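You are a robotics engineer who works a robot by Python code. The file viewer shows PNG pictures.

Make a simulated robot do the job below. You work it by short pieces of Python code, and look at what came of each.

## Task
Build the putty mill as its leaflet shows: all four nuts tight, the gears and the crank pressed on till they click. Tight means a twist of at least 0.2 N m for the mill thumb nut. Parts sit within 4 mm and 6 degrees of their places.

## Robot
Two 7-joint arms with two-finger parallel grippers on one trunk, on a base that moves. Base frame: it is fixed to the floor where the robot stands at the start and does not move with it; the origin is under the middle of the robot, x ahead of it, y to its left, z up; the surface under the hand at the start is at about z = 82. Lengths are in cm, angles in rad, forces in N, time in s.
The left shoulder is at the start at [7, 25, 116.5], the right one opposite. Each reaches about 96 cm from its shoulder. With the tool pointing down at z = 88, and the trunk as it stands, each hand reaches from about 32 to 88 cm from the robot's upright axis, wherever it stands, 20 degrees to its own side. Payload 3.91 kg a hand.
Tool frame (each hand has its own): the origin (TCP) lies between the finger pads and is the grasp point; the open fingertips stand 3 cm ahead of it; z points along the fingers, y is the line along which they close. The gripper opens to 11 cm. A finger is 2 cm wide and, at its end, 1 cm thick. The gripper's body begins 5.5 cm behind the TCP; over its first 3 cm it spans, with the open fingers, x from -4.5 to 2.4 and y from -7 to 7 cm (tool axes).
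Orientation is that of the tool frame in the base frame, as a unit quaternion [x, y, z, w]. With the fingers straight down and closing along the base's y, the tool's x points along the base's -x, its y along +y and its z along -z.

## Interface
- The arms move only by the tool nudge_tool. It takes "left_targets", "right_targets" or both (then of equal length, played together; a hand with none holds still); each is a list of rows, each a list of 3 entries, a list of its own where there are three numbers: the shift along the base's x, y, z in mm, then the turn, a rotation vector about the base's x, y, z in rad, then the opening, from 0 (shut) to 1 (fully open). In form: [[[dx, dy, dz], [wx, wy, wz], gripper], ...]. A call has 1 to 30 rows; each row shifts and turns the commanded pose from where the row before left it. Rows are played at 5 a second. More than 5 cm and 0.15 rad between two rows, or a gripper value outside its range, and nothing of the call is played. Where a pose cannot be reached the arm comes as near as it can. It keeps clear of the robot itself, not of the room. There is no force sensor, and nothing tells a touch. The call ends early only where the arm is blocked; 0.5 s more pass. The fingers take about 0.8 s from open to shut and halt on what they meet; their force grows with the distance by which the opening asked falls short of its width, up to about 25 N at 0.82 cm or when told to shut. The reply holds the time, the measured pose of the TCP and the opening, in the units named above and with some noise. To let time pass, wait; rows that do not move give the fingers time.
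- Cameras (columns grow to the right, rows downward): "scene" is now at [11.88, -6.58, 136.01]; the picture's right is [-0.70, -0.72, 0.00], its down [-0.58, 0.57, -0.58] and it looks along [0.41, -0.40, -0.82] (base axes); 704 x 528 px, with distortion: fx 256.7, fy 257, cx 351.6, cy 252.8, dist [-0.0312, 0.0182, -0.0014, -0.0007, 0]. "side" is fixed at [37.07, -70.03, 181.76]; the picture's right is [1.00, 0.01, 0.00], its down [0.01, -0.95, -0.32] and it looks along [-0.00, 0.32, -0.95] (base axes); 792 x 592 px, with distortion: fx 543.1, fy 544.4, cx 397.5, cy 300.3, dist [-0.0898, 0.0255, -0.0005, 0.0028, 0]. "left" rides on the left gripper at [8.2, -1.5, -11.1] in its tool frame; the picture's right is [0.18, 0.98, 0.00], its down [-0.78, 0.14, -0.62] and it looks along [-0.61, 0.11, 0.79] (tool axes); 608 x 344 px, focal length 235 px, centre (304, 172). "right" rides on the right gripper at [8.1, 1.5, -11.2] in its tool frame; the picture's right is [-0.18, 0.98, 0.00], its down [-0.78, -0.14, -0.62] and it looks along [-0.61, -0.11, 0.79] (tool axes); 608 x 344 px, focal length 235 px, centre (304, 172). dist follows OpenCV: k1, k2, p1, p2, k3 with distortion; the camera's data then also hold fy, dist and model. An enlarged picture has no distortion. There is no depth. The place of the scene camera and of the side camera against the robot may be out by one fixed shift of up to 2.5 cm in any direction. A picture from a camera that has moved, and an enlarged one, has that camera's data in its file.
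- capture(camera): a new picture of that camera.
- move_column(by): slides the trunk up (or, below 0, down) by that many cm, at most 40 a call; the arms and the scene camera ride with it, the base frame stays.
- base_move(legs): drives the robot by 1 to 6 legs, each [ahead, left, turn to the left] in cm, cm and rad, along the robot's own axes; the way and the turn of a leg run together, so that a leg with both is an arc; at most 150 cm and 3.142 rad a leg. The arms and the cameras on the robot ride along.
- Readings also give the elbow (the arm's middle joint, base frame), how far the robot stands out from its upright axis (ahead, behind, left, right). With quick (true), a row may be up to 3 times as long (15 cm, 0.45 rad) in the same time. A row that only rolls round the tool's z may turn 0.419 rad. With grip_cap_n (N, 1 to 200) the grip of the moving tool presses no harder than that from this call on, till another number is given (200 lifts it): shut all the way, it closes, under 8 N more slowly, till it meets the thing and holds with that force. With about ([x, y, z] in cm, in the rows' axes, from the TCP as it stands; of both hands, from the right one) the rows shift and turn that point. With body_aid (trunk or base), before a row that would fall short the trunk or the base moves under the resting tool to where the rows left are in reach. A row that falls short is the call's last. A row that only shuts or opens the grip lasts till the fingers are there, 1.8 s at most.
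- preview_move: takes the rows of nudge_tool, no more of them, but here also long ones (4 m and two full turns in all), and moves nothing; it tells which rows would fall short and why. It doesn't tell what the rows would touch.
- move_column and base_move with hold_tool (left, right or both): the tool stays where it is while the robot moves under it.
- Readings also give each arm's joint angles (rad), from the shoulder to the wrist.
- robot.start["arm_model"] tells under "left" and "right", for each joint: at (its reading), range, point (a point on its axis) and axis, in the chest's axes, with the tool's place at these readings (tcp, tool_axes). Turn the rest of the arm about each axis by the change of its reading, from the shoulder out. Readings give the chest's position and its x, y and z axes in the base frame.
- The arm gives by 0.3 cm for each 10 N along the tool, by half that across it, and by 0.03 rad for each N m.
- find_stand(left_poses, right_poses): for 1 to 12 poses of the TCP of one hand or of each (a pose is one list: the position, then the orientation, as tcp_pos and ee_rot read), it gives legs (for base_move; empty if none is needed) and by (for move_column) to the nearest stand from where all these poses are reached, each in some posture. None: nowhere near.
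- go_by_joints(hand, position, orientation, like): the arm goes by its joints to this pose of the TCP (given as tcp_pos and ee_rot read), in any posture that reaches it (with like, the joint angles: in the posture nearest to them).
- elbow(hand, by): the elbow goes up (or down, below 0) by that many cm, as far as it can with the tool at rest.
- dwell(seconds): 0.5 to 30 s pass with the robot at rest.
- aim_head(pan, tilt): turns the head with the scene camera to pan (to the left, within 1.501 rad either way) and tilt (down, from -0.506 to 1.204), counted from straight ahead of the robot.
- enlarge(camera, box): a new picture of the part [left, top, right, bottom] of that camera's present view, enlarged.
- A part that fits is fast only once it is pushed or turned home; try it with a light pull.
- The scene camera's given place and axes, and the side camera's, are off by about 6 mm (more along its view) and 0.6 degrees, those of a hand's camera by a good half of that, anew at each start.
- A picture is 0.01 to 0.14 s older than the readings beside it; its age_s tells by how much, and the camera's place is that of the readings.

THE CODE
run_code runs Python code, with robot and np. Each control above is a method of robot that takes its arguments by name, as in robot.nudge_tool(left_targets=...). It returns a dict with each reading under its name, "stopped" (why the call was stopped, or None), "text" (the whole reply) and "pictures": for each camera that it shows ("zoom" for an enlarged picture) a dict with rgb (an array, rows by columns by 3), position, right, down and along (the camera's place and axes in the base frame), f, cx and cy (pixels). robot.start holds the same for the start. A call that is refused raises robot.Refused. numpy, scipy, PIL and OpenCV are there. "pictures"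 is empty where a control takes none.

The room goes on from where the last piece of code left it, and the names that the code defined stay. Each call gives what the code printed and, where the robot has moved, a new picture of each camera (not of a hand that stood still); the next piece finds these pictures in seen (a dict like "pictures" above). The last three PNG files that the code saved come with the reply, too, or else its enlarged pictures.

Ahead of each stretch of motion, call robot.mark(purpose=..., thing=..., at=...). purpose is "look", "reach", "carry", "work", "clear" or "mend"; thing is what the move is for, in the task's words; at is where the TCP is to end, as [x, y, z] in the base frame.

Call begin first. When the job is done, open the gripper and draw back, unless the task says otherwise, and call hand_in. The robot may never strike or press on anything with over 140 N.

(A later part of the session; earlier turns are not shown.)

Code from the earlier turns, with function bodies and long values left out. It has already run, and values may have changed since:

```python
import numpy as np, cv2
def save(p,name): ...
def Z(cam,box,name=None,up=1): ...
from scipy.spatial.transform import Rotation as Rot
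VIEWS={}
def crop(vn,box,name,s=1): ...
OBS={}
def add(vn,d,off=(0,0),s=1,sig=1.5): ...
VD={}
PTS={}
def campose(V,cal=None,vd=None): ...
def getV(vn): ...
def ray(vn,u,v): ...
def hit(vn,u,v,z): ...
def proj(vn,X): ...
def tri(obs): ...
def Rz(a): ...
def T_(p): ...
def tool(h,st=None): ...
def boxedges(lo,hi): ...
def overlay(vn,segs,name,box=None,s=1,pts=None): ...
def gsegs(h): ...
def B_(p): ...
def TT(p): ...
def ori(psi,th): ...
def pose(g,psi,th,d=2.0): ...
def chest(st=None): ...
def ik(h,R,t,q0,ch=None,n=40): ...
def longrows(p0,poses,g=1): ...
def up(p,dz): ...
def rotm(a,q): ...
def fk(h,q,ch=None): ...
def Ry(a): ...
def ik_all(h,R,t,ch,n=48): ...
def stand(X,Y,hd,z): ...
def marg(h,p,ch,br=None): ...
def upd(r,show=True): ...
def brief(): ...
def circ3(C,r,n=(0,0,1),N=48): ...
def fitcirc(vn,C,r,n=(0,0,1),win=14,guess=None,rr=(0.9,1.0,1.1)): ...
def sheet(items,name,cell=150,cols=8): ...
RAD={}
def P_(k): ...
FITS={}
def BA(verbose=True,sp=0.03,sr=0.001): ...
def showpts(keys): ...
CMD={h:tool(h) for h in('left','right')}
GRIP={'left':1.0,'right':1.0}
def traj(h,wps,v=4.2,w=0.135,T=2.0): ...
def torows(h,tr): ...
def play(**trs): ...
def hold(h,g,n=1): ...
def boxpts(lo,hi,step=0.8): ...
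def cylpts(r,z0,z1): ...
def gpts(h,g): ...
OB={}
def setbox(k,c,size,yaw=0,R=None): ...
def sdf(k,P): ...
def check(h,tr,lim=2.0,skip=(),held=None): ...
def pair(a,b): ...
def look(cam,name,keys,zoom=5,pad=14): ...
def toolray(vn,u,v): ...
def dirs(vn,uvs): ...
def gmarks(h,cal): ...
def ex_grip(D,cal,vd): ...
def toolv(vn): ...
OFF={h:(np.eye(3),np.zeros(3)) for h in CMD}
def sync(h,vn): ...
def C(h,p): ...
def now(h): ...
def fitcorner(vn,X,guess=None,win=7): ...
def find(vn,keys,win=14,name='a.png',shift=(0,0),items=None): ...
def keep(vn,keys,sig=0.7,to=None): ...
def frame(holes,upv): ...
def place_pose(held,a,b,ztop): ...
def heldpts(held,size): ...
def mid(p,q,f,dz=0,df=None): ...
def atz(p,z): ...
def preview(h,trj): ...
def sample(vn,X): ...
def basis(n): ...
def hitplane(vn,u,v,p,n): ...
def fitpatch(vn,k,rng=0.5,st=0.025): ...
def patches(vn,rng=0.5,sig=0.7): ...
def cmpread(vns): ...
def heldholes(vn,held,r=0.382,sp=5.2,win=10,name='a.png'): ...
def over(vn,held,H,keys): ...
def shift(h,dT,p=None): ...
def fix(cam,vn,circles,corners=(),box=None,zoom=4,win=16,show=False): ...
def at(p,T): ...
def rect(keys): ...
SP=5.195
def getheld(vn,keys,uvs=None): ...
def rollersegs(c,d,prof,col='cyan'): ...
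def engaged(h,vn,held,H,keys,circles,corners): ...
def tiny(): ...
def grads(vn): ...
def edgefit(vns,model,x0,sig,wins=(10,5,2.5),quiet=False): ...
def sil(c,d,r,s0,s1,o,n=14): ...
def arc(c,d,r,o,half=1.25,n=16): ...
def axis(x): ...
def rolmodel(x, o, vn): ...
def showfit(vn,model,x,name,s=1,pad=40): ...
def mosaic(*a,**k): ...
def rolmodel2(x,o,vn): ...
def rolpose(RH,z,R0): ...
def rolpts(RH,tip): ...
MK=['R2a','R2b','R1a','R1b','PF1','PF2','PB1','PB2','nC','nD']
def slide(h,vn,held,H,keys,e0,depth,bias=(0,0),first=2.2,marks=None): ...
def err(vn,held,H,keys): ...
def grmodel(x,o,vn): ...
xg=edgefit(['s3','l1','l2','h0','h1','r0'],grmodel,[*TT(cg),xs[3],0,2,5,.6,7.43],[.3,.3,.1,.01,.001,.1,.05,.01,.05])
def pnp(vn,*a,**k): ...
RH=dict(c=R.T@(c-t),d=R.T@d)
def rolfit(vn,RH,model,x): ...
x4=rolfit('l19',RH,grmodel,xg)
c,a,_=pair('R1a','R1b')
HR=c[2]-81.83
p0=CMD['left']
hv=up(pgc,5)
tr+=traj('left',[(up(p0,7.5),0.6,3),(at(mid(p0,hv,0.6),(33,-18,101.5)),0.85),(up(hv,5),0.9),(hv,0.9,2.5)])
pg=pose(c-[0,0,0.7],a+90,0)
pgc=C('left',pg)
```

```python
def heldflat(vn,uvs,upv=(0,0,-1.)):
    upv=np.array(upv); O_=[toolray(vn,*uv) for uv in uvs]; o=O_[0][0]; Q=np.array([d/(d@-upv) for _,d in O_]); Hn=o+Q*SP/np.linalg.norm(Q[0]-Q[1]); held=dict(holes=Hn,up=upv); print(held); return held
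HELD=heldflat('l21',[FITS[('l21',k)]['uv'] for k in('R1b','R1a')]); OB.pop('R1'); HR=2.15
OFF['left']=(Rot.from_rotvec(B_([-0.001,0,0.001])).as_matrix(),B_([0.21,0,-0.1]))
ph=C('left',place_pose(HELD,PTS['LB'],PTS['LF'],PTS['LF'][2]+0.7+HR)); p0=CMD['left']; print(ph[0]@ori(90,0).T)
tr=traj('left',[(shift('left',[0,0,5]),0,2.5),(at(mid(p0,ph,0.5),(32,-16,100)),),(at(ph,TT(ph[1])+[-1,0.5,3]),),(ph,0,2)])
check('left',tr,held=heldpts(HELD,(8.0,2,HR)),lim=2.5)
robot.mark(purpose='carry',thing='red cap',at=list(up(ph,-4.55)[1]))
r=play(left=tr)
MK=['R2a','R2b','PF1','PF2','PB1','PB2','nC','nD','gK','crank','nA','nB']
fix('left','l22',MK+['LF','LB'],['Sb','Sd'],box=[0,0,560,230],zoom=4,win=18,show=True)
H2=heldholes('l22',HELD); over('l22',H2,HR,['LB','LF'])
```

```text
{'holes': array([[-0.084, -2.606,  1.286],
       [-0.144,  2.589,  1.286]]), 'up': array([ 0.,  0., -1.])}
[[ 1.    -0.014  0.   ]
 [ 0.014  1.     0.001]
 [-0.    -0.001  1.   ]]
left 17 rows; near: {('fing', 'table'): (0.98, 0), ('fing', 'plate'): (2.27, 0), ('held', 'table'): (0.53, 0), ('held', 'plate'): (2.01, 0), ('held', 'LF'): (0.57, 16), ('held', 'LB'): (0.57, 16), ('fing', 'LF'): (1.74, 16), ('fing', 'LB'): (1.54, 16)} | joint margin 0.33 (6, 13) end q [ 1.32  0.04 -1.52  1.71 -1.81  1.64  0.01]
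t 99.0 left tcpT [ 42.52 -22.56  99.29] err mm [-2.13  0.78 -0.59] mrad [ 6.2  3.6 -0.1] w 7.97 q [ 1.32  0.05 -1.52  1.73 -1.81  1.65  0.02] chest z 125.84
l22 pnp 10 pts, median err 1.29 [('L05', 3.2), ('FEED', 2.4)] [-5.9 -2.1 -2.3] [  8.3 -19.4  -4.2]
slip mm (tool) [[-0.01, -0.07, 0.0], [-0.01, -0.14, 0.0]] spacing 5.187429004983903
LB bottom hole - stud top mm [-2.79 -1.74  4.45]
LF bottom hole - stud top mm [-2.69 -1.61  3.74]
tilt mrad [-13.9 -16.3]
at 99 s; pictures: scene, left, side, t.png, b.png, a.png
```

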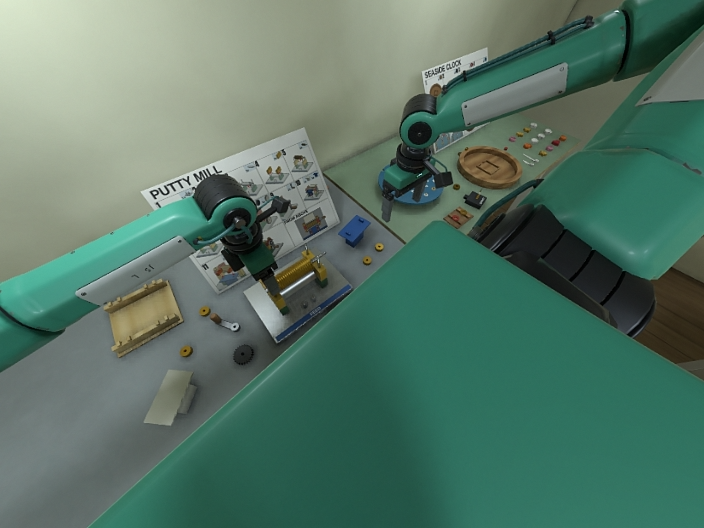

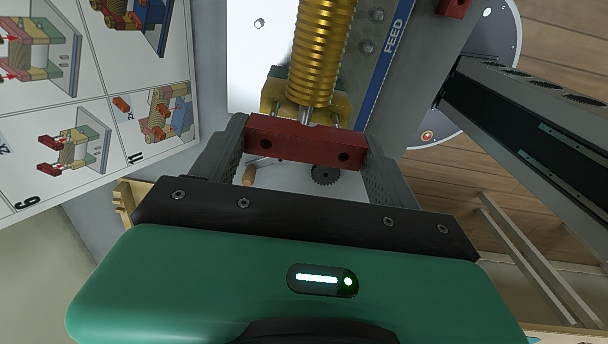

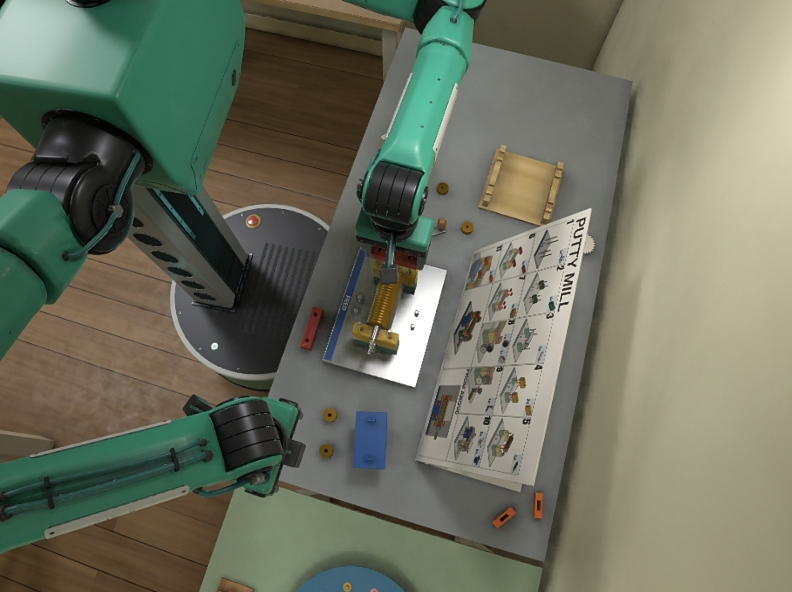

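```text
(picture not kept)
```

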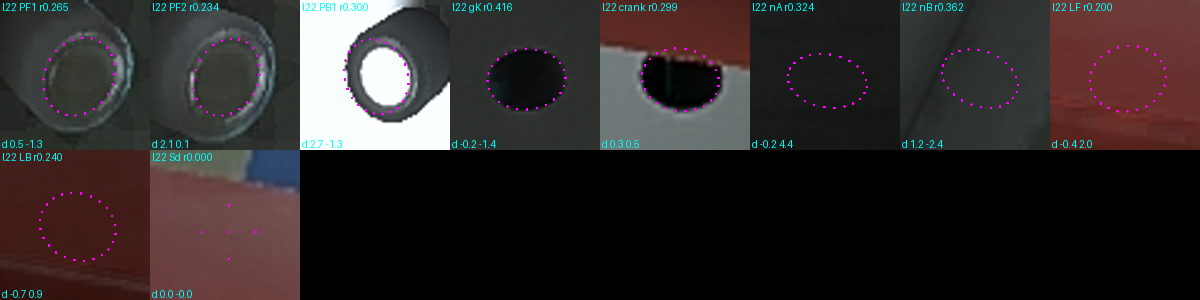

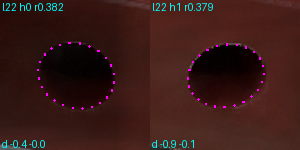

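```python
print({k[1]:round(F['score'],2) for k,F in FITS.items() if k[0]=='l22'})
print({k[1]:round(F['score'],2) for k,F in FITS.items() if k[0]=='l20'})
print({k[1]:round(F['score'],2) for k,F in FITS.items() if k[0]=='l13'})
def refix(vn,circles,corners=(),win=16,show=False,smin=1.9):
    VD.pop(vn,None)
    for k in[k for k in OBS if k[0]==vn]: OBS.pop(k)
    good=lambda k,F: abs(F['r']/RAD[k]-1)<0.06 and F['score']>smin
    patches(vn); it=find(vn,circles,win=win,name=None)
    keep(vn,[k for _,k,F in it if good(k,F)],0.6)
    for _ in range(6):
        e=pnp(vn,verbose=False)
        if not e or max(e.values())<2: break
        OBS.pop((vn,max(e,key=e.get)))
    it=find(vn,list(circles),win=2,name=None); it2=find(vn,list(corners),name=None)
    for k in circles: OBS.pop((vn,k),None)
    keep(vn,[k for _,k,F in it if good(k,F) and np.linalg.norm(F['d'])<2.5]+[k for _,k,F in it2 if 0.05<np.linalg.norm(F['d'])<1.5],0.6)
    e=pnp(vn); print('   ',list(e))
    for k,x in e.items():
        if x>2.5: OBS.pop((vn,k))
    if show: sheet([i for i in it+it2 if (vn,i[1]) in OBS],'b.png')
def fix(cam,vn,circles,corners=(),box=None,zoom=4,win=16,show=False):
    mosaic(cam,box or ([120,0,608,225] if cam in('left','right') else None),zoom,vn); VIEWS[vn]['loose']=3; refix(vn,circles,corners,win,show)
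refix('l22',['PF1','PF2','PB1','gK'],show=True)
H2=heldholes('l22',HELD); over('l22',H2,HR,['LB','LF'])
R,t=toolv('l22'); S=[(sil(PTS[k],np.array([0,0,-1.]),0.3,0.2,4,ray('l22',0,0)[0])[i],'cyan') for k in('LF','LB') for i in(0,1)]
u=proj('l22',PTS['LF']/2+PTS['LB']/2); overlay('l22',S,'c.png',box=(u[0]-300,u[1]-170,u[0]+300,u[1]+170),s=1.6)
```

```text
{'PF1': np.float64(4.88), 'PF2': np.float64(6.44), 'PB1': np.float64(12.15), 'gK': np.float64(6.5), 'crank': np.float64(11.06), 'nA': np.float64(0.98), 'nB': np.float64(1.2), 'LF': np.float64(1.12), 'LB': np.float64(0.81), 'Sd': 0}
{'R1a': np.float64(9.11), 'R1b': np.float64(8.11), 'R2a': np.float64(8.19), 'gK': np.float64(8.27), 'crank': np.float64(0.86), 'PF1': np.float64(8.75), 'PF2': np.float64(8.43), 'Sd': 0}
{'R2a': np.float64(8.62), 'R2b': np.float64(8.7), 'R1a': np.float64(0.98), 'R1b': np.float64(2.67), 'PF1': np.float64(8.4), 'PF2': np.float64(9.54), 'PB1': np.float64(11.15), 'PB2': np.float64(11.0), 'crank': np.float64(1.09), 'Sb': 0, 'Sd': 0}
l22 pnp 9 pts, median err 0.39 [] [ 0.1 -0.3  0.5] [ 1.  -0.7 -0.9]
    ['L00', 'L01', 'L02', 'L04', 'L05', 'FEED', 'PF2', 'PB1', 'gK']
slip mm (tool) [[0.04, 0.02, -0.0], [0.04, -0.05, 0.0]] spacing 5.1879008554168236
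LB bottom hole - stud top mm [-0.14 -0.22  5.99]
LF bottom hole - stud top mm [-0.05 -0.27  6.12]
tilt mrad [ 2.2 -4.5]
at 99 s; pictures: b.png, a.png, c.png
```

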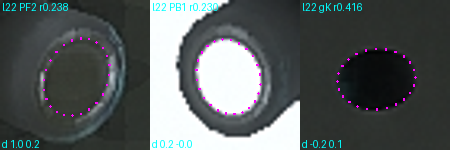

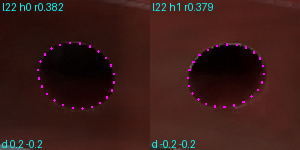

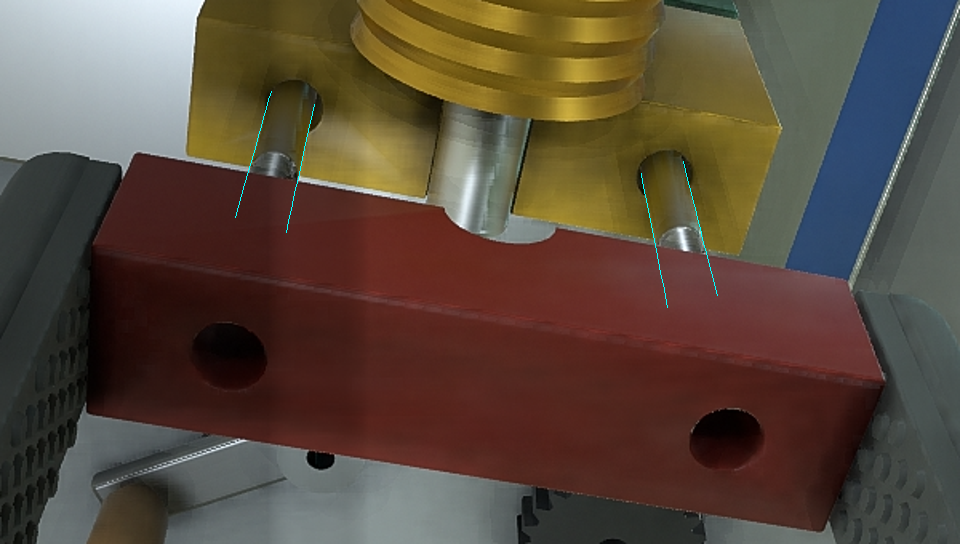

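```python
refix.__defaults__=((),16,False,3.0)
e0,dd=err('l22',H2,HR,['LB','LF'])
H3=slide('left','l23',H2,HR,['LB','LF'],e0,3.88,first=1.7,marks=['PF1','PF2','PB1','gK'])
fix('left','l24',['PF1','PF2','PB1','gK','LF','LB'],[],zoom=3,box=[0,0,608,225]); over('l24',H3,HR,['LB','LF'])
u=proj('l24',PTS['LF']/2+PTS['LB']/2); crop('l24',(u[0]-230,u[1]-180,u[0]+230,u[1]+60),'a.png',2)
```

```text
t 100.1 left tcpT [ 42.54 -22.55  97.78] err mm [-2.06  0.69  1.31] mrad [ 3.4  3.2 -0.1] w 7.97 q [ 1.3   0.05 -1.54  1.72 -1.83  1.63  0.02] chest z 125.84
l23 pnp 9 pts, median err 0.21 [] [-0.4 -0.9  0.4] [-1.3  0.5 -0.2]
    ['L00', 'L01', 'L02', 'L04', 'L05', 'FEED', 'PF2', 'PB1', 'gK']
slip mm (tool) [[0.05, 0.0, 0.0], [0.04, -0.01, -0.0]] spacing 5.186278882104451
LB bottom hole - stud top mm [  0.26   1.   -10.7 ]
LF bottom hole - stud top mm [  0.36   1.01 -10.55]
tilt mrad [ 2.6 -2.7]
t 101.5 left tcpT [ 42.45 -22.56  94.95] err mm [-2.64  1.56  1.18] mrad [ 6.2  3.6 -0.1] w 7.97 q [ 1.27  0.05 -1.58  1.7  -1.87  1.59  0.  ] chest z 125.83
l24 pnp 11 pts, median err 0.29 [] [0.9 0.4 0.2] [0.6 1.  0.7]
    ['L00', 'L01', 'L04', 'L05', 'FEED', 'PF1', 'PF2', 'PB1', 'gK', 'LF', 'LB']
LB bottom hole - stud top mm [ -0.07   0.29 -38.68]
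LF bottom hole - stud top mm [  0.04   0.26 -38.53]
tilt mrad [ 2.5 -3.4]
at 101 s; pictures: scene, left, side, t.png, a.png
```

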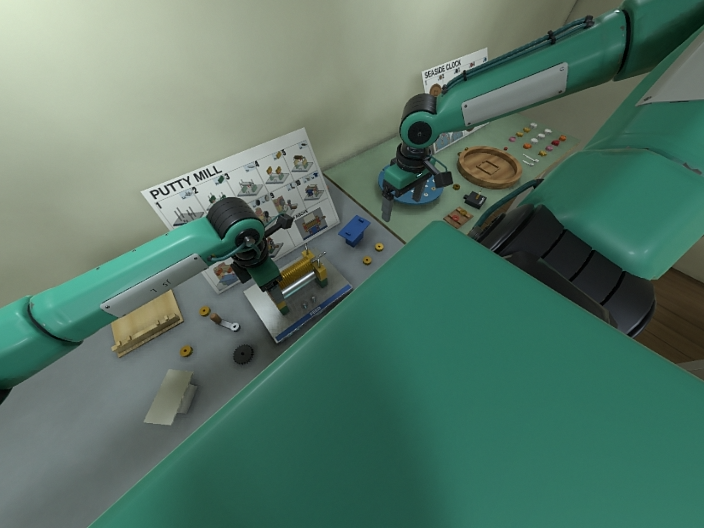

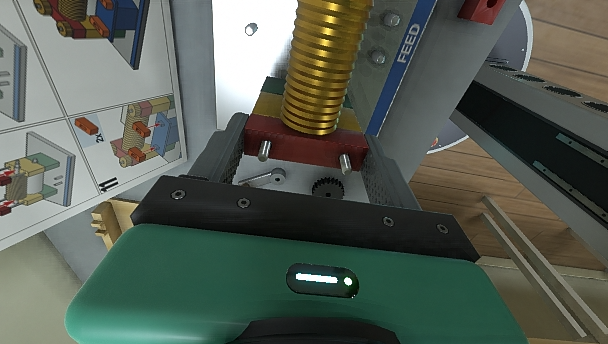

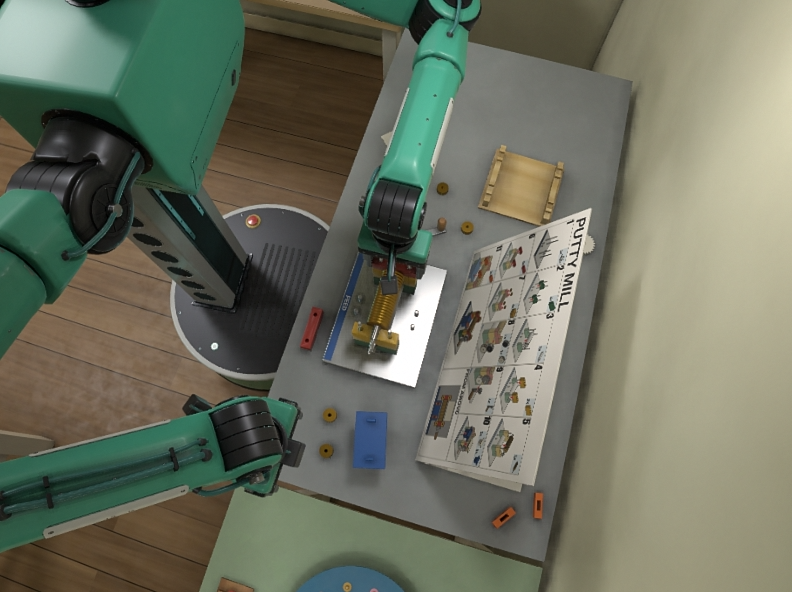

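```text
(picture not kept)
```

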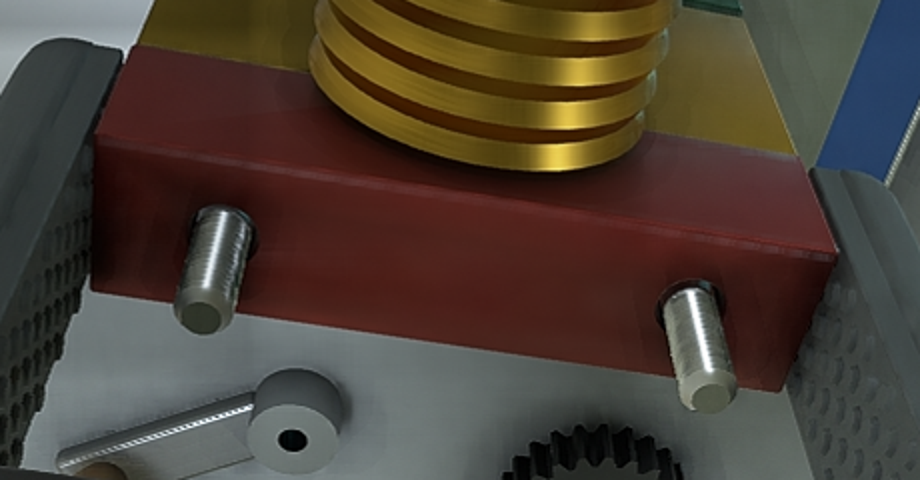

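```python
setbox('R1',(42.53,-22.53,92.52),(8,2,2.15))
nb=TT(PTS['nB']); print(nb,TT(PTS['nA']))
pn=pose([nb[0],nb[1],81.83+0.25+1],245,0); p0=CMD['left']; hv=up(C('left',pn),5)
def yawpath(p,q,f,dpsi,T): return Rz(np.deg2rad(dpsi)*f)@p[0],B_(T)
tr=hold('left',0.88); GRIP['left']=0.88
tr+=traj('left',[(up(p0,5.5),0.85,3),(yawpath(p0,hv,0.55,155,(47,-11,100)),0.5),(hv,0.38)],w=0.145)
check('left',tr,lim=2.5); check('left',[(*pn,0.36)],lim=2.5); preview('left',tr+[(*pn,0.36)])
trl=tr
c,a,_=pair('R2a','R2b'); print(c,a); pg=pose(c-[0,0,0.7],a+90,0)
OFF['right']=(Rot.from_rotvec(B_([0.001,0,-0.001])).as_matrix(),B_([0.17,-0.08,-0.22]))
pgc=C('right',pg); hv=up(pgc,5)
tr=traj('right',[(at(hv,(29.5,-40,98)),0.9),(hv,0.9,2.5)]); check('right',tr,lim=2.5); check('right',[(*pgc,0.88)]); preview('right',tr+[(*pgc,0.88)])
```

```text
[52.997 -6.472 82.894] [45.954  0.897 82.896]
left 24 rows; near: {('fing', 'LF'): (1.75, 2), ('fing', 'LB'): (1.96, 2), ('fing', 'Y1'): (0.75, 0), ('fing', 'R1'): (0.63, 1), ('fing', 'knob'): (1.84, 23)} | joint margin 0.28 (6, 13) end q [ 1.05  0.34 -1.31  1.59 -2.06  1.64  2.21]
left 1 rows; near: {('body', 'leaf'): (1.74, 0), ('fing', 'table'): (0.23, 0), ('fing', 'leaf'): (2.14, 0), ('fing', 'nB'): (0.34, 0), ('fing', 'crank'): (1.69, 0), ('fing', 'knob'): (1.5, 0)} | joint margin 0.40 (6, 0) end q [ 0.95  0.32 -1.29  1.53 -2.16  1.6   2.16]
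preview: every row is in reach
[ 29.793 -35.33   83.981] -88.72928080731437
right 11 rows; near: {} | joint margin 0.00 (4, 4) end q [ 0.17  0.87 -0.68  2.47  0.81 -1.86  1.16]
right 1 rows; near: {('fing', 'table'): (0.21, 0), ('fing', 'R2'): (0.58, 0)} | joint margin 0.13 (4, 0) end q [ 0.07  0.85 -0.69  2.38  0.69 -1.76  1.08]
preview: right hand would fall short: row 5, 6 (row 5: joint 4 at its end (1 is at the shoulder); short by 3.9 cm and 0.0 rad; another posture of the arm reaches the last pose; with body_aid the robot looks for a place from which the rows are in reach)
at 101 s; pictures: scene, side
```

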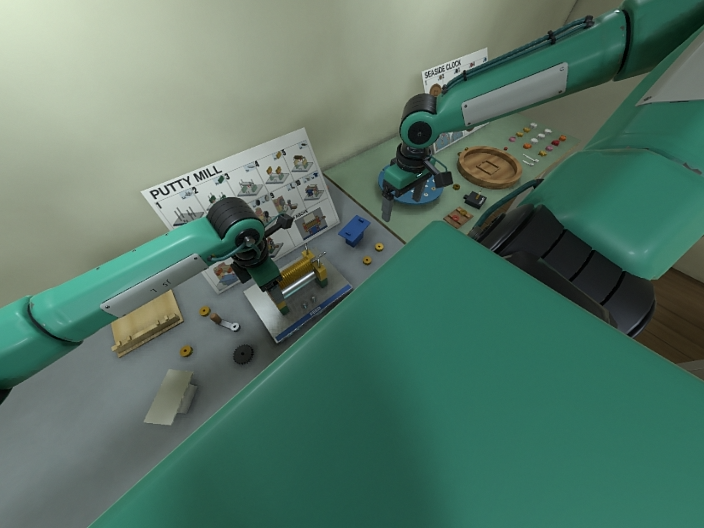

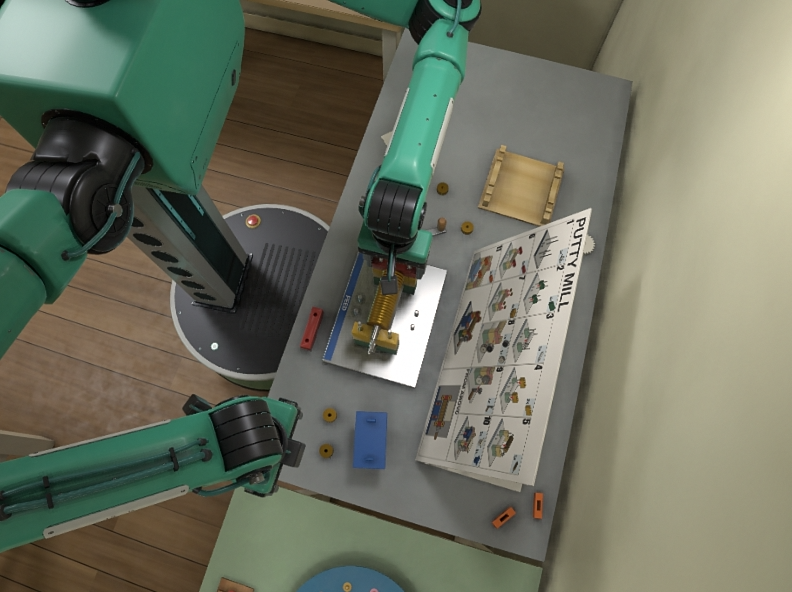

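```python
pg=pose(c-[0,0,0.6],a+90,18); pgc=C('right',pg); hv=up(pgc,5); p0=CMD['right']
tr=traj('right',[(at(mid(p0,hv,0.7),(31,-44,94)),0.9),(hv,0.9,3)]); check('right',tr,lim=2.5); check('right',[(*pgc,0.88)],lim=2.5)
pl=pose([42.55,-34.9,95.31+0.7+2.15-0.6],-90,18)
sv=CMD['right']; CMD['right']=pgc
t2=traj('right',[(up(pgc,4),0,2.5),(at(mid(pgc,pl,0.35),(34,-39,96.5)),),(at(mid(pgc,pl,0.8),(40,-37,102)),),(up(pl,1.5),),(pl,0,2)]); CMD['right']=sv
preview('right',tr+[(*pgc,0.88)]+t2[:17])
```

```text
right 9 rows; near: {} | joint margin 0.05 (6, 8) end q [ 0.31  0.84 -0.71  2.3   1.17 -1.96  1.17]
right 1 rows; near: {('body', 'RF'): (1.48, 0), ('body', 'Y2'): (1.06, 0), ('body', 'rolG'): (2.44, 0), ('fing', 'table'): (0.04, 0), ('fing', 'plate'): (2.42, 0), ('fing', 'R2'): (0.58, 0)} | joint margin 0.10 (6, 0) end q [ 0.21  0.8  -0.71  2.22  1.03 -1.9   1.07]
preview: every row is in reach
at 101 s; pictures: scene, side
```

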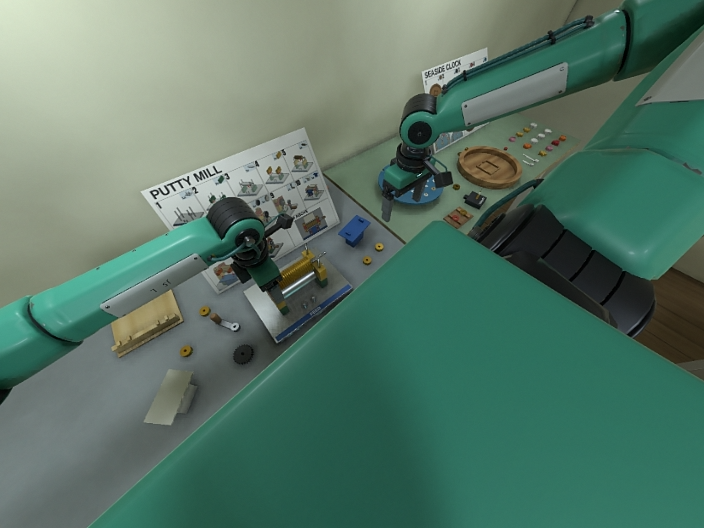

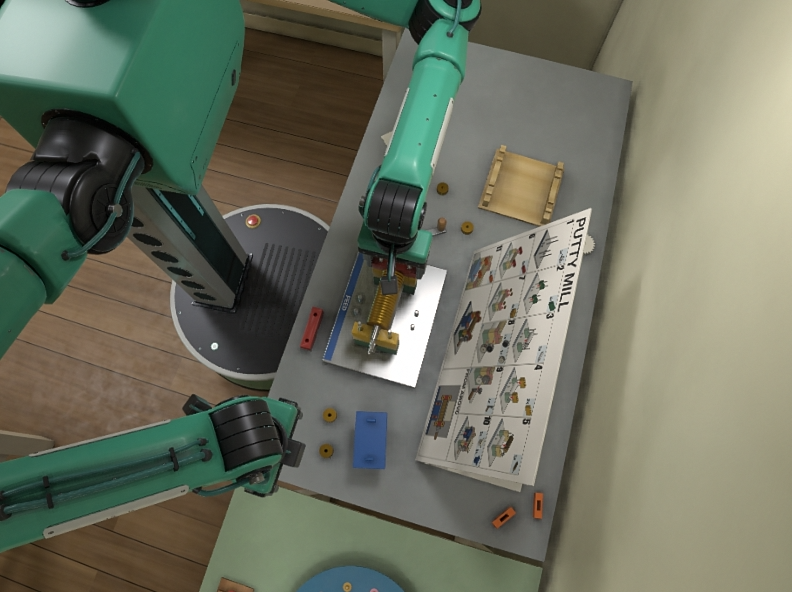

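```python
pg=pose(c-[0,0,0.68],a+90,10); pgc=C('right',pg); hv=up(pgc,4.5); p0=CMD['right']
tr=traj('right',[(at(mid(p0,hv,0.7),(31.5,-45,93)),0.9),(hv,0.9,3)]); check('right',tr,lim=2.5); check('right',[(*pgc,0.88)],lim=2.5)
robot.mark(purpose='clear',thing='red cap',at=list(up(CMD['left'],5.5)[1]))
r=play(left=trl[:1])
robot.mark(purpose='reach',thing='mill thumb nut',at=list(pn[1]))
r=play(left=trl[1:])
pl=pose([42.55,-34.9,95.31+0.7+2.15-0.68],-90,10)
sv=CMD['right']; CMD['right']=pgc
t2=traj('right',[(up(pgc,4),0,2.5),(at(mid(pgc,pl,0.35),(34.5,-40,94.5)),),(at(mid(pgc,pl,0.8),(40,-39,101.5)),),(up(pl,1.5),),(pl,0,2)]); CMD['right']=sv
rr=robot.preview_move(right_targets=torows('right',tr+[(*pgc,0.88)]+t2[:18])); print(rr['text'])
if rr['text'].startswith('every'):
    robot.mark(purpose='reach',thing='red cap',at=list(pgc[1]))
    r=play(right=tr)
    fix('right','r13',['R2a','R2b','PF1','PF2','nC','nD'],['Sd','Sb'],box=[60,0,608,230],zoom=4,win=22,show=True); sync('right','r13')
```

```text
right 10 rows; near: {} | joint margin 0.10 (6, 9) end q [ 0.25  0.86 -0.69  2.37  1.01 -1.91  1.16]
right 1 rows; near: {('body', 'Y2'): (2.43, 0), ('fing', 'table'): (0.07, 0), ('fing', 'R2'): (0.58, 0)} | joint margin 0.16 (6, 0) end q [ 0.15  0.82 -0.69  2.29  0.89 -1.85  1.07]
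t 102.1 left tcpT [ 42.44 -22.53  94.96] err mm [-2.72  1.85  1.28] mrad [-0.2 -1.6 -0.1] w 9.66 q [ 1.27  0.05 -1.58  1.71 -1.88  1.59  0.01] chest z 125.84
t 107.0 left tcpT [52.99 -6.35 90.13] err mm [-2.18  1.2   1.5 ] mrad [-1.8  0.2  1.8] w 4.21 q [ 1.03  0.34 -1.28  1.61 -2.08  1.67  2.22] chest z 125.96
every row is in reach
t 109.5 right tcpT [ 30.23 -35.46  89.78] err mm [-0.82 -0.62  2.29] mrad [-3.8 -1.5 -0.6] w 9.92 q [ 0.39  0.96 -0.88  2.39  1.07 -1.79  1.24] chest z 126.02
r13 pnp 3 pts, median err 0.09 [] [-0.   0.6  0.6] [ 0.  -0.5 -0.5]
    ['R2a', 'R2b', 'Sb']
offset cmd-true mm [ 1.61 -1.23 -2.9 ] mrad [2.2 1.6 0.1]
at 109 s; pictures: scene, right, left, side, t.png, b.png
```

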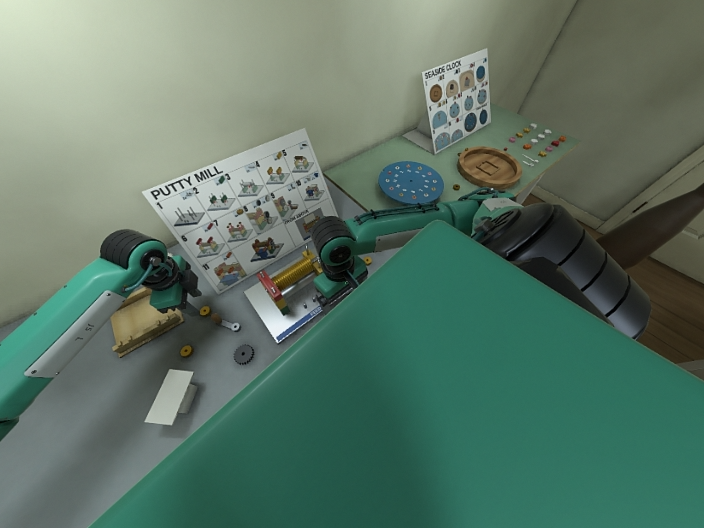

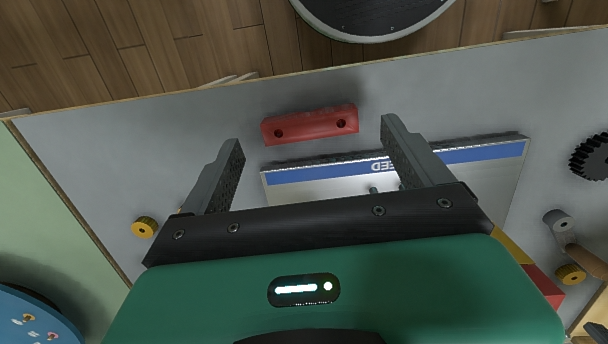

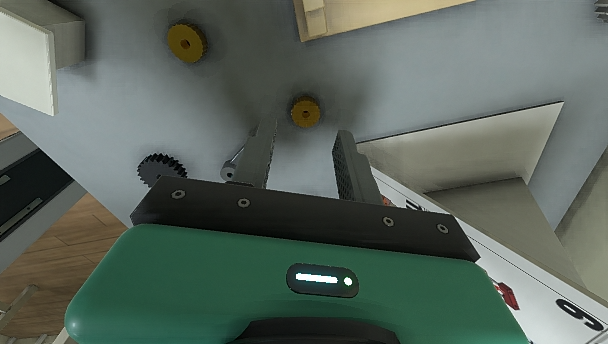

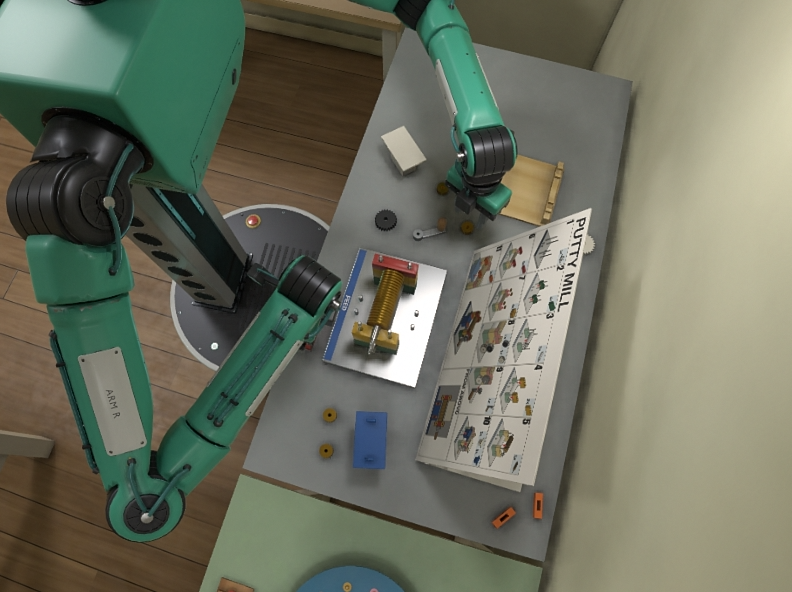

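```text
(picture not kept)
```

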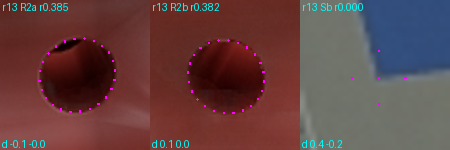

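```python
pgc=C('right',pg); pgc=(pgc[0],pgc[1]+[0,0,0.05])
r=play(right=traj('right',[(pgc,0.88,2.2)])+[(*pgc,0.0)])
fix('right','r14',['PF1','PF2','nC','nD','gK'],['Sd','Sb'],box=[60,0,608,230],zoom=4,win=22)
it=find('r14',['R2a','R2b'],win=22); R,t=toolv('r14'); upv=R.T@[0,0,1.]; print(upv); upv[1]=0; upv/=np.linalg.norm(upv)
HELD=heldflat('r14',[FITS[('r14',k)]['uv'] for k in('R2a','R2b')],upv); OB.pop('R2')
OFF['right']=(Rot.from_rotvec(B_([0.001,0,-0.001])).as_matrix(),B_([0.1,-0.06,-0.26]))
ph=C('right',place_pose(HELD,PTS['RB'],PTS['RF'],PTS['RF'][2]+0.7+HR)); p0=CMD['right']; print(ph[0]@ori(-90,10).T)
tr=traj('right',[(up(p0,4),0,2.5),(at(mid(p0,ph,0.35),(33.5,-41,95)),),(at(mid(p0,ph,0.8),(39,-40,102)),),(up(ph,2),),(ph,0,2)])
check('right',tr,held=heldpts(HELD,(8.0,2,HR)),lim=2.5); preview('right',tr)
```

```text
t 111.7 right tcpT [ 30.24 -35.6   85.29] err mm [-0.59 -1.5   2.59] mrad [-3.3 -0.8 -1.9] w 7.98 q [ 0.33  0.95 -0.92  2.31  0.97 -1.7   1.19] chest z 126.01
r14 no marks
r14 no marks
    []
[ 0.175 -0.001 -0.985]
{'holes': array([[ 0.03 ,  2.569,  1.398],
       [ 0.03 , -2.626,  1.398]]), 'up': array([ 0.175,  0.   , -0.985])}
[[ 1.    -0.001 -0.001]
 [ 0.001  1.    -0.003]
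 [ 0.001  0.003  1.   ]]
right 17 rows; near: {('fing', 'table'): (0.7, 0), ('held', 'table'): (0.31, 0), ('held', 'RF'): (0.41, 16), ('held', 'RB'): (0.41, 16), ('fing', 'RF'): (1.61, 16), ('fing', 'RB'): (1.53, 16), ('held', 'rolG'): (2.34, 16)} | joint margin 0.14 (4, 4) end q [ 0.55  0.9  -0.6   2.24  1.24 -1.8   2.65]
preview: every row is in reach
at 112 s; pictures: scene, right, side, t.png, a.png
```

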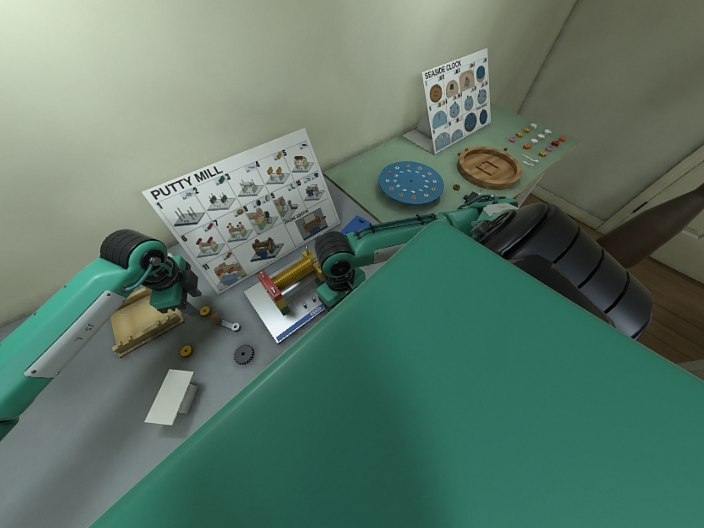

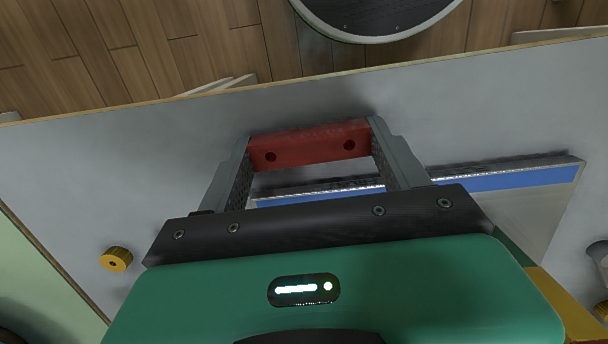

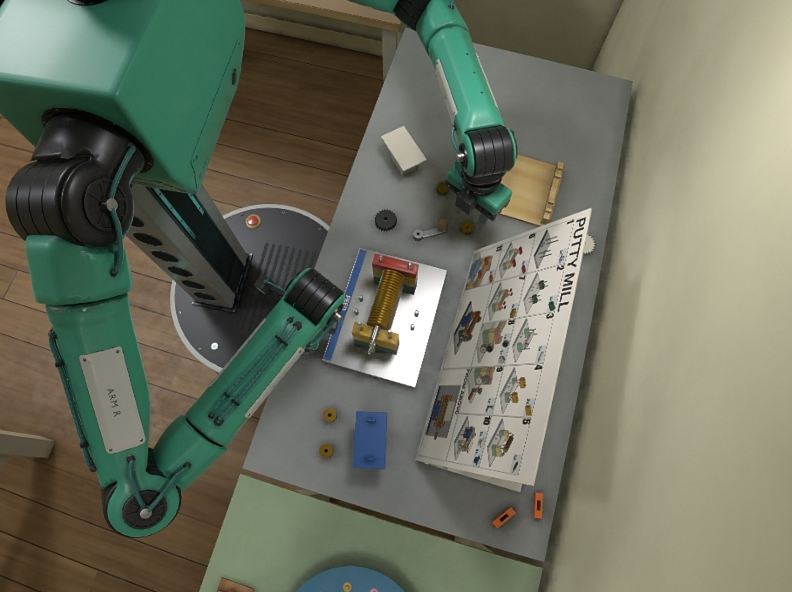

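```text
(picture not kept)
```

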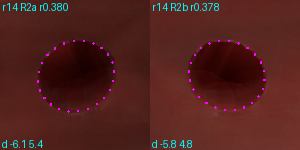

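```python
robot.mark(purpose='carry',thing='red cap',at=list(up(ph,-4.55)[1]))
r=play(right=tr)
MK=['PF1','PF2','PB1','PB2','nC','nD']
fix('right','r15',MK,['Sb','Sd'],box=[120,0,608,230],zoom=4,win=18,show=True)
H2=heldholes('r15',HELD); over('r15',H2,HR,['RB','RF'])
e0,dd=err('r15',H2,HR,['RB','RF'])
if dd<0.06 and np.abs(e0[:2]).max()<0.2 and abs(e0[2]-0.7)<0.2 and np.abs(VD['r15'][:3]).max()<0.25:
    H3=slide('right','r16',H2,HR,['RB','RF'],e0,3.88,first=1.7,marks=MK)
    fix('right','r17',MK+['RF','RB'],['Sb'],zoom=3); over('r17',H3,HR,['RB','RF'])
    u=proj('r17',PTS['RF']/2+PTS['RB']/2); crop('r17',(u[0]-230,u[1]-180,u[0]+230,u[1]+120),'a.png',2)
```

```text
t 115.5 right tcpT [ 42.5  -35.22  99.57] err mm [-1.79  0.2   2.99] mrad [-0.9  5.9  1.3] w 7.98 q [ 0.58  0.92 -0.64  2.25  1.26 -1.78  2.67] chest z 126.15
r15 pnp 8 pts, median err 0.17 [] [ 0.6  1.6 -0.1] [-1.2 -0.8  0.7]
    ['L12', 'L13', 'L16', 'L17', 'L18', 'FEED', 'PB1', 'PB2']
slip mm (tool) [[0.03, 0.03, 0.01], [-0.02, -0.03, -0.0]] spacing 5.201568560461979
RB bottom hole - stud top mm [-0.01  1.23  6.92]
RF bottom hole - stud top mm [-0.12  1.17  7.3 ]
tilt mrad [ 7.  -2.3]
t 116.8 right tcpT [ 42.47 -35.23  97.8 ] err mm [-2.14  1.31  2.29] mrad [-0.9  5.9  1.3] w 7.98 q [ 0.55  0.93 -0.65  2.24  1.23 -1.74  2.65] chest z 126.15
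r16 pnp 8 pts, median err 0.19 [] [ 0.5  2.1 -0.6] [ 2.1 -0.2 -0.6]
    ['L12', 'L13', 'L16', 'L17', 'L18', 'FEED', 'PB1', 'PB2']
slip mm (tool) [[0.07, -0.01, 0.01], [0.05, -0.0, 0.01]] spacing 5.200375562981372
RB bottom hole - stud top mm [  0.02  -0.46 -10.08]
RF bottom hole - stud top mm [-0.08 -0.59 -9.69]
tilt mrad [ 7.4 -3. ]
t 118.0 right tcpT [ 42.57 -35.22  94.98] err mm [-1.25  0.83  3.01] mrad [-0.5  2.9  3.8] w 7.98 q [ 0.5   0.92 -0.68  2.22  1.16 -1.69  2.62] chest z 126.15
r17 pnp 9 pts, median err 0.16 [] [ 1.4  1.1 -0.6] [-0.   0.8  0.8]
    ['L12', 'L13', 'L16', 'L17', 'FEED', 'PB1', 'PB2', 'RF', 'RB']
RB bottom hole - stud top mm [ -0.4    0.52 -38.47]
RF bottom hole - stud top mm [ -0.5    0.37 -38.21]
tilt mrad [ 4.9 -2.5]
at 118 s; pictures: scene, right, side, b.png, t.png, a.png
```

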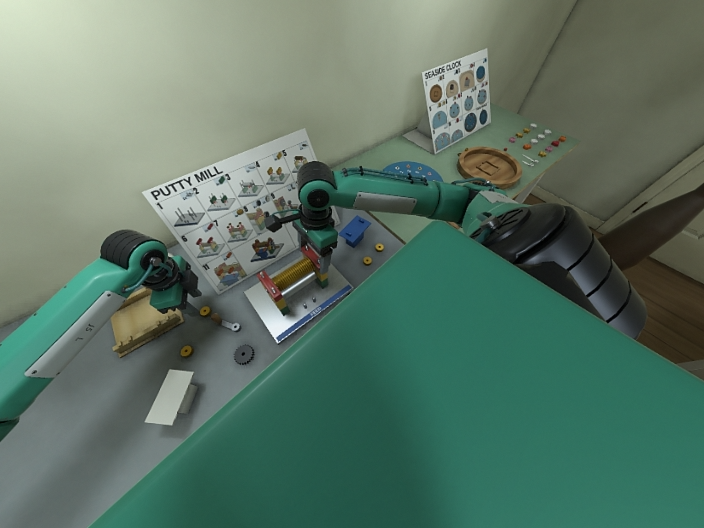

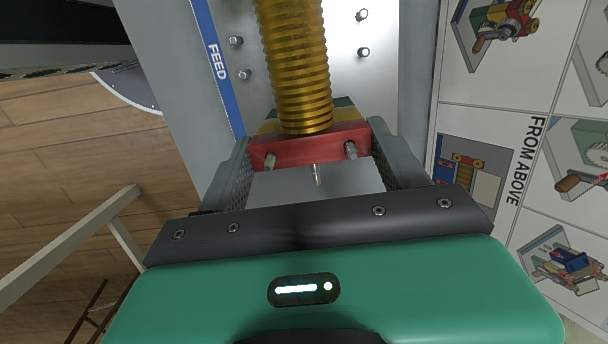

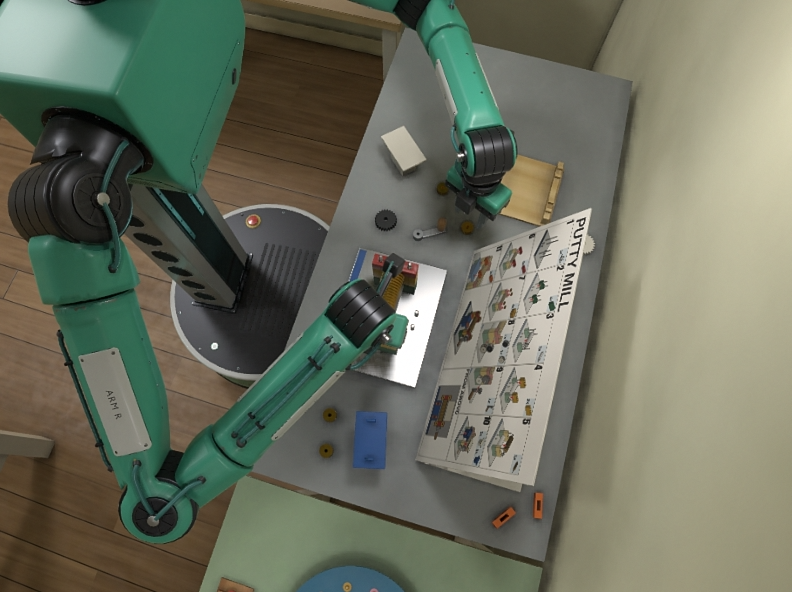

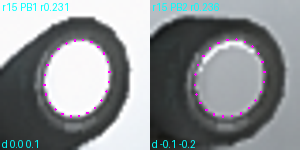

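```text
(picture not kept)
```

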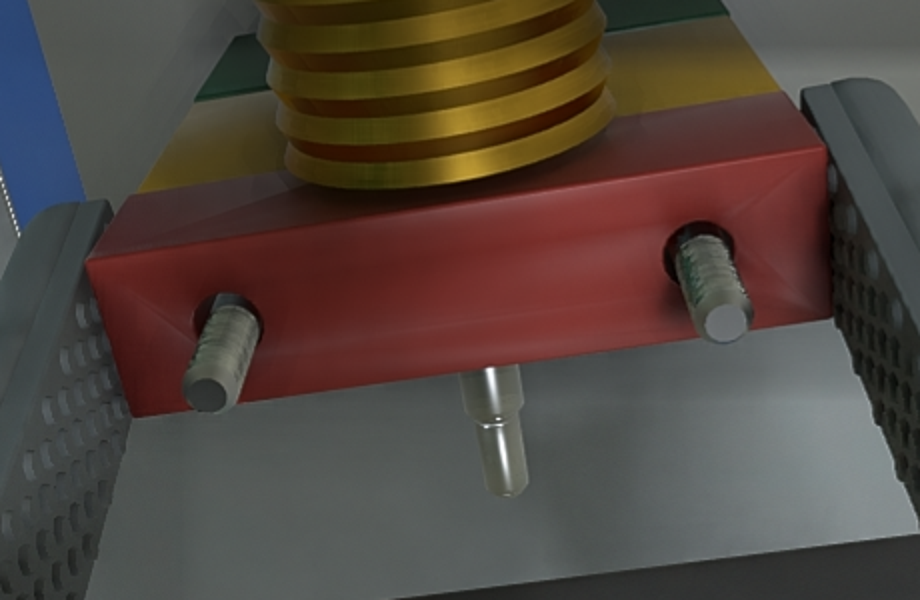

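```python
setbox('R2',(42.55,-34.9,92.52),(8,2,2.15))
nc=TT(PTS['nC']); pnc=pose([nc[0],nc[1],81.83+0.25+1],60,0); p0=CMD['right']; hv=up(C('right',pnc),5)
tr=hold('right',0.88); GRIP['right']=0.88
m=mid(p0,hv,0.3)
tr+=traj('right',[(shift('right',[0,-1,5.5]),0.85,3),(at(mid(p0,hv,0.45),(39.5,-47,100)),0.6),(at(mid(p0,hv,0.85),(38,-49.6,95)),0.4),(hv,0.38)],w=0.145)
check('right',tr,lim=2.5); rr=robot.preview_move(right_targets=torows('right',tr+[(*pnc,0.36)])); print(rr['text'])
if rr['text'].startswith('every'):
    robot.mark(purpose='clear',thing='red cap',at=list(up(p0,5.5)[1]))
    r=play(right=tr[:1])
    robot.mark(purpose='reach',thing='mill thumb nut',at=list(pnc[1]))
    r=play(right=tr[1:])
fix('left','l25',['nA','nB','crank','gK'],['stL'],box=[120,0,600,200],zoom=4,win=22,show=True); sync('left','l25')
u=proj('l25',PTS['nB']); crop('l25',(u[0]-100,u[1]-90,u[0]+100,u[1]+90),'a.png',3)
```

```text
right 23 rows; near: {('fing', 'RF'): (1.8, 2), ('fing', 'RB'): (1.91, 2), ('fing', 'Y2'): (0.62, 0), ('fing', 'R2'): (0.67, 1), ('fing', 'BT'): (1.99, 22)} | joint margin 0.25 (4, 17) end q [ 0.3   1.35 -0.74  2.22  1.13 -1.37 -0.15]
every row is in reach
t 118.6 right tcpT [ 42.54 -35.24  94.86] err mm [-1.51  0.65  1.81] mrad [1.1 1.9 0.9] w 9.67 q [ 0.5   0.92 -0.68  2.22  1.16 -1.69  2.62] chest z 126.14
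t 123.6 right tcpT [ 37.84 -49.7   90.1 ] err mm [-2.35  0.27  2.8 ] mrad [ 0.2 -1.6  1.5] w 4.19 q [ 0.3   1.36 -0.74  2.24  1.13 -1.37 -0.14] chest z 126.05
l25 pnp 3 pts, median err 0.26 [] [0.3 1.  0.5] [ 1.4 -2.  -1. ]
    ['nA', 'nB', 'crank']
offset cmd-true mm [ 1.46 -1.98 -1.08] mrad [0.2 0.4 0.9]
at 124 s; pictures: scene, right, side, t.png, b.png, a.png
```

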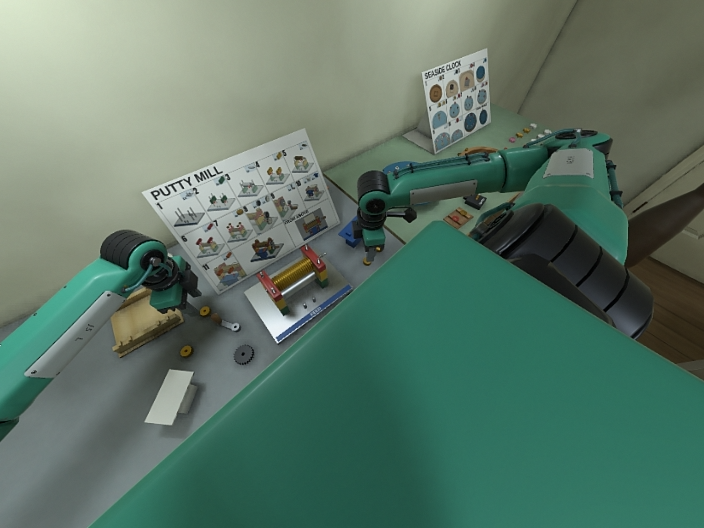

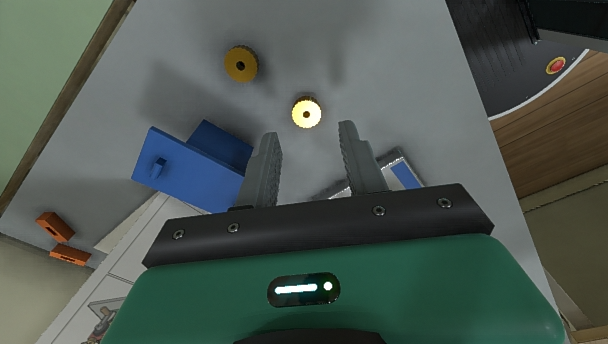

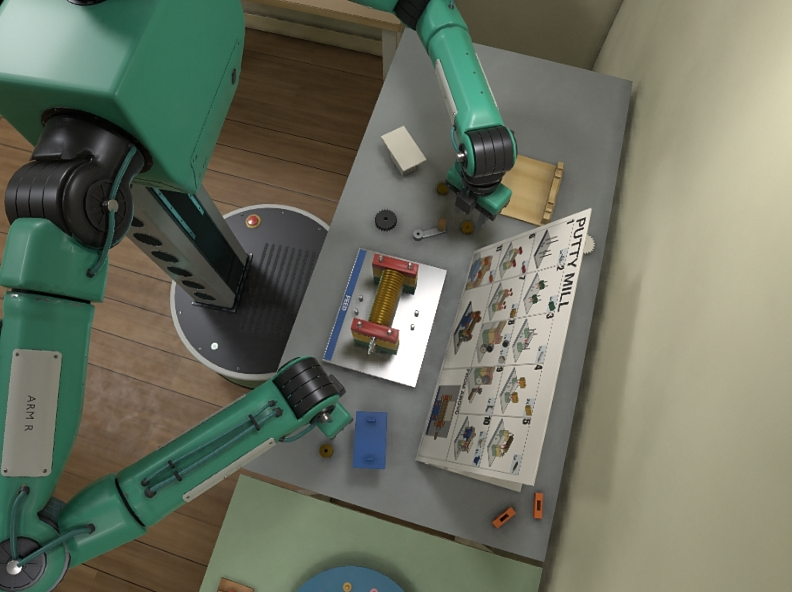

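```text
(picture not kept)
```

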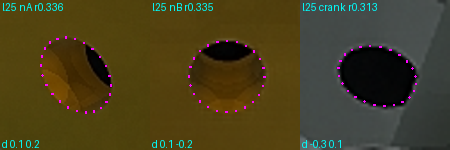

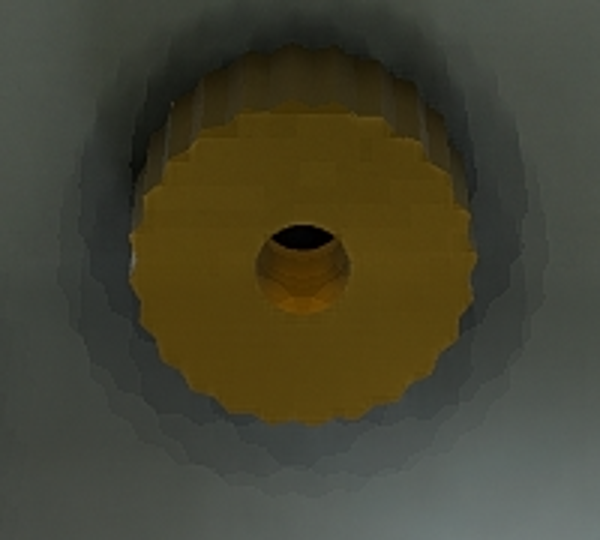

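```python
robot.mark(purpose='reach',thing='mill thumb nut',at=list(pn[1]))
pnn=C('left',pn)
r=play(left=traj('left',[(pnn,0.34,2.0)])+[(*pnn,0.0)])
fix('left','l26',['nA','crank','gK'],['stL'],box=[60,0,608,200],zoom=4,win=22)
def nutheld(vn,k):
    it=find(vn,[k],win=25); Hn=hit(vn,*FITS[(vn,k)]['uv'],PTS[k][2]); R,t=toolv(vn); held=dict(holes=np.array([(Hn-t)@R]),up=R.T@[0,0,1.]); print(held,TT(Hn-PTS[k])); return held
NH=nutheld('l26','nB')
u=proj('l26',PTS['nB']); crop('l26',(u[0]-150,u[1]-130,u[0]+150,u[1]+110),'b.png',2.5)
```

```text
t 125.4 left tcpT [53.03 -6.36 85.07] err mm [-1.1   3.09  0.98] mrad [3.1 5.  0.1] w 2.32 q [ 0.97  0.32 -1.32  1.54 -2.13  1.59  2.19] chest z 126.05
l26 pnp 1 pts, median err 0.02 [] [ 0.3  1.6 -0. ] [ 1.3 -0.3 -0.9]
    ['nA']
{'holes': array([[ 0.091, -0.026,  2.041]]), 'up': array([ 0.   , -0.007, -1.   ])} [-0.134  0.109  0.   ]
at 125 s; pictures: scene, left, side, t.png, a.png, b.png
```

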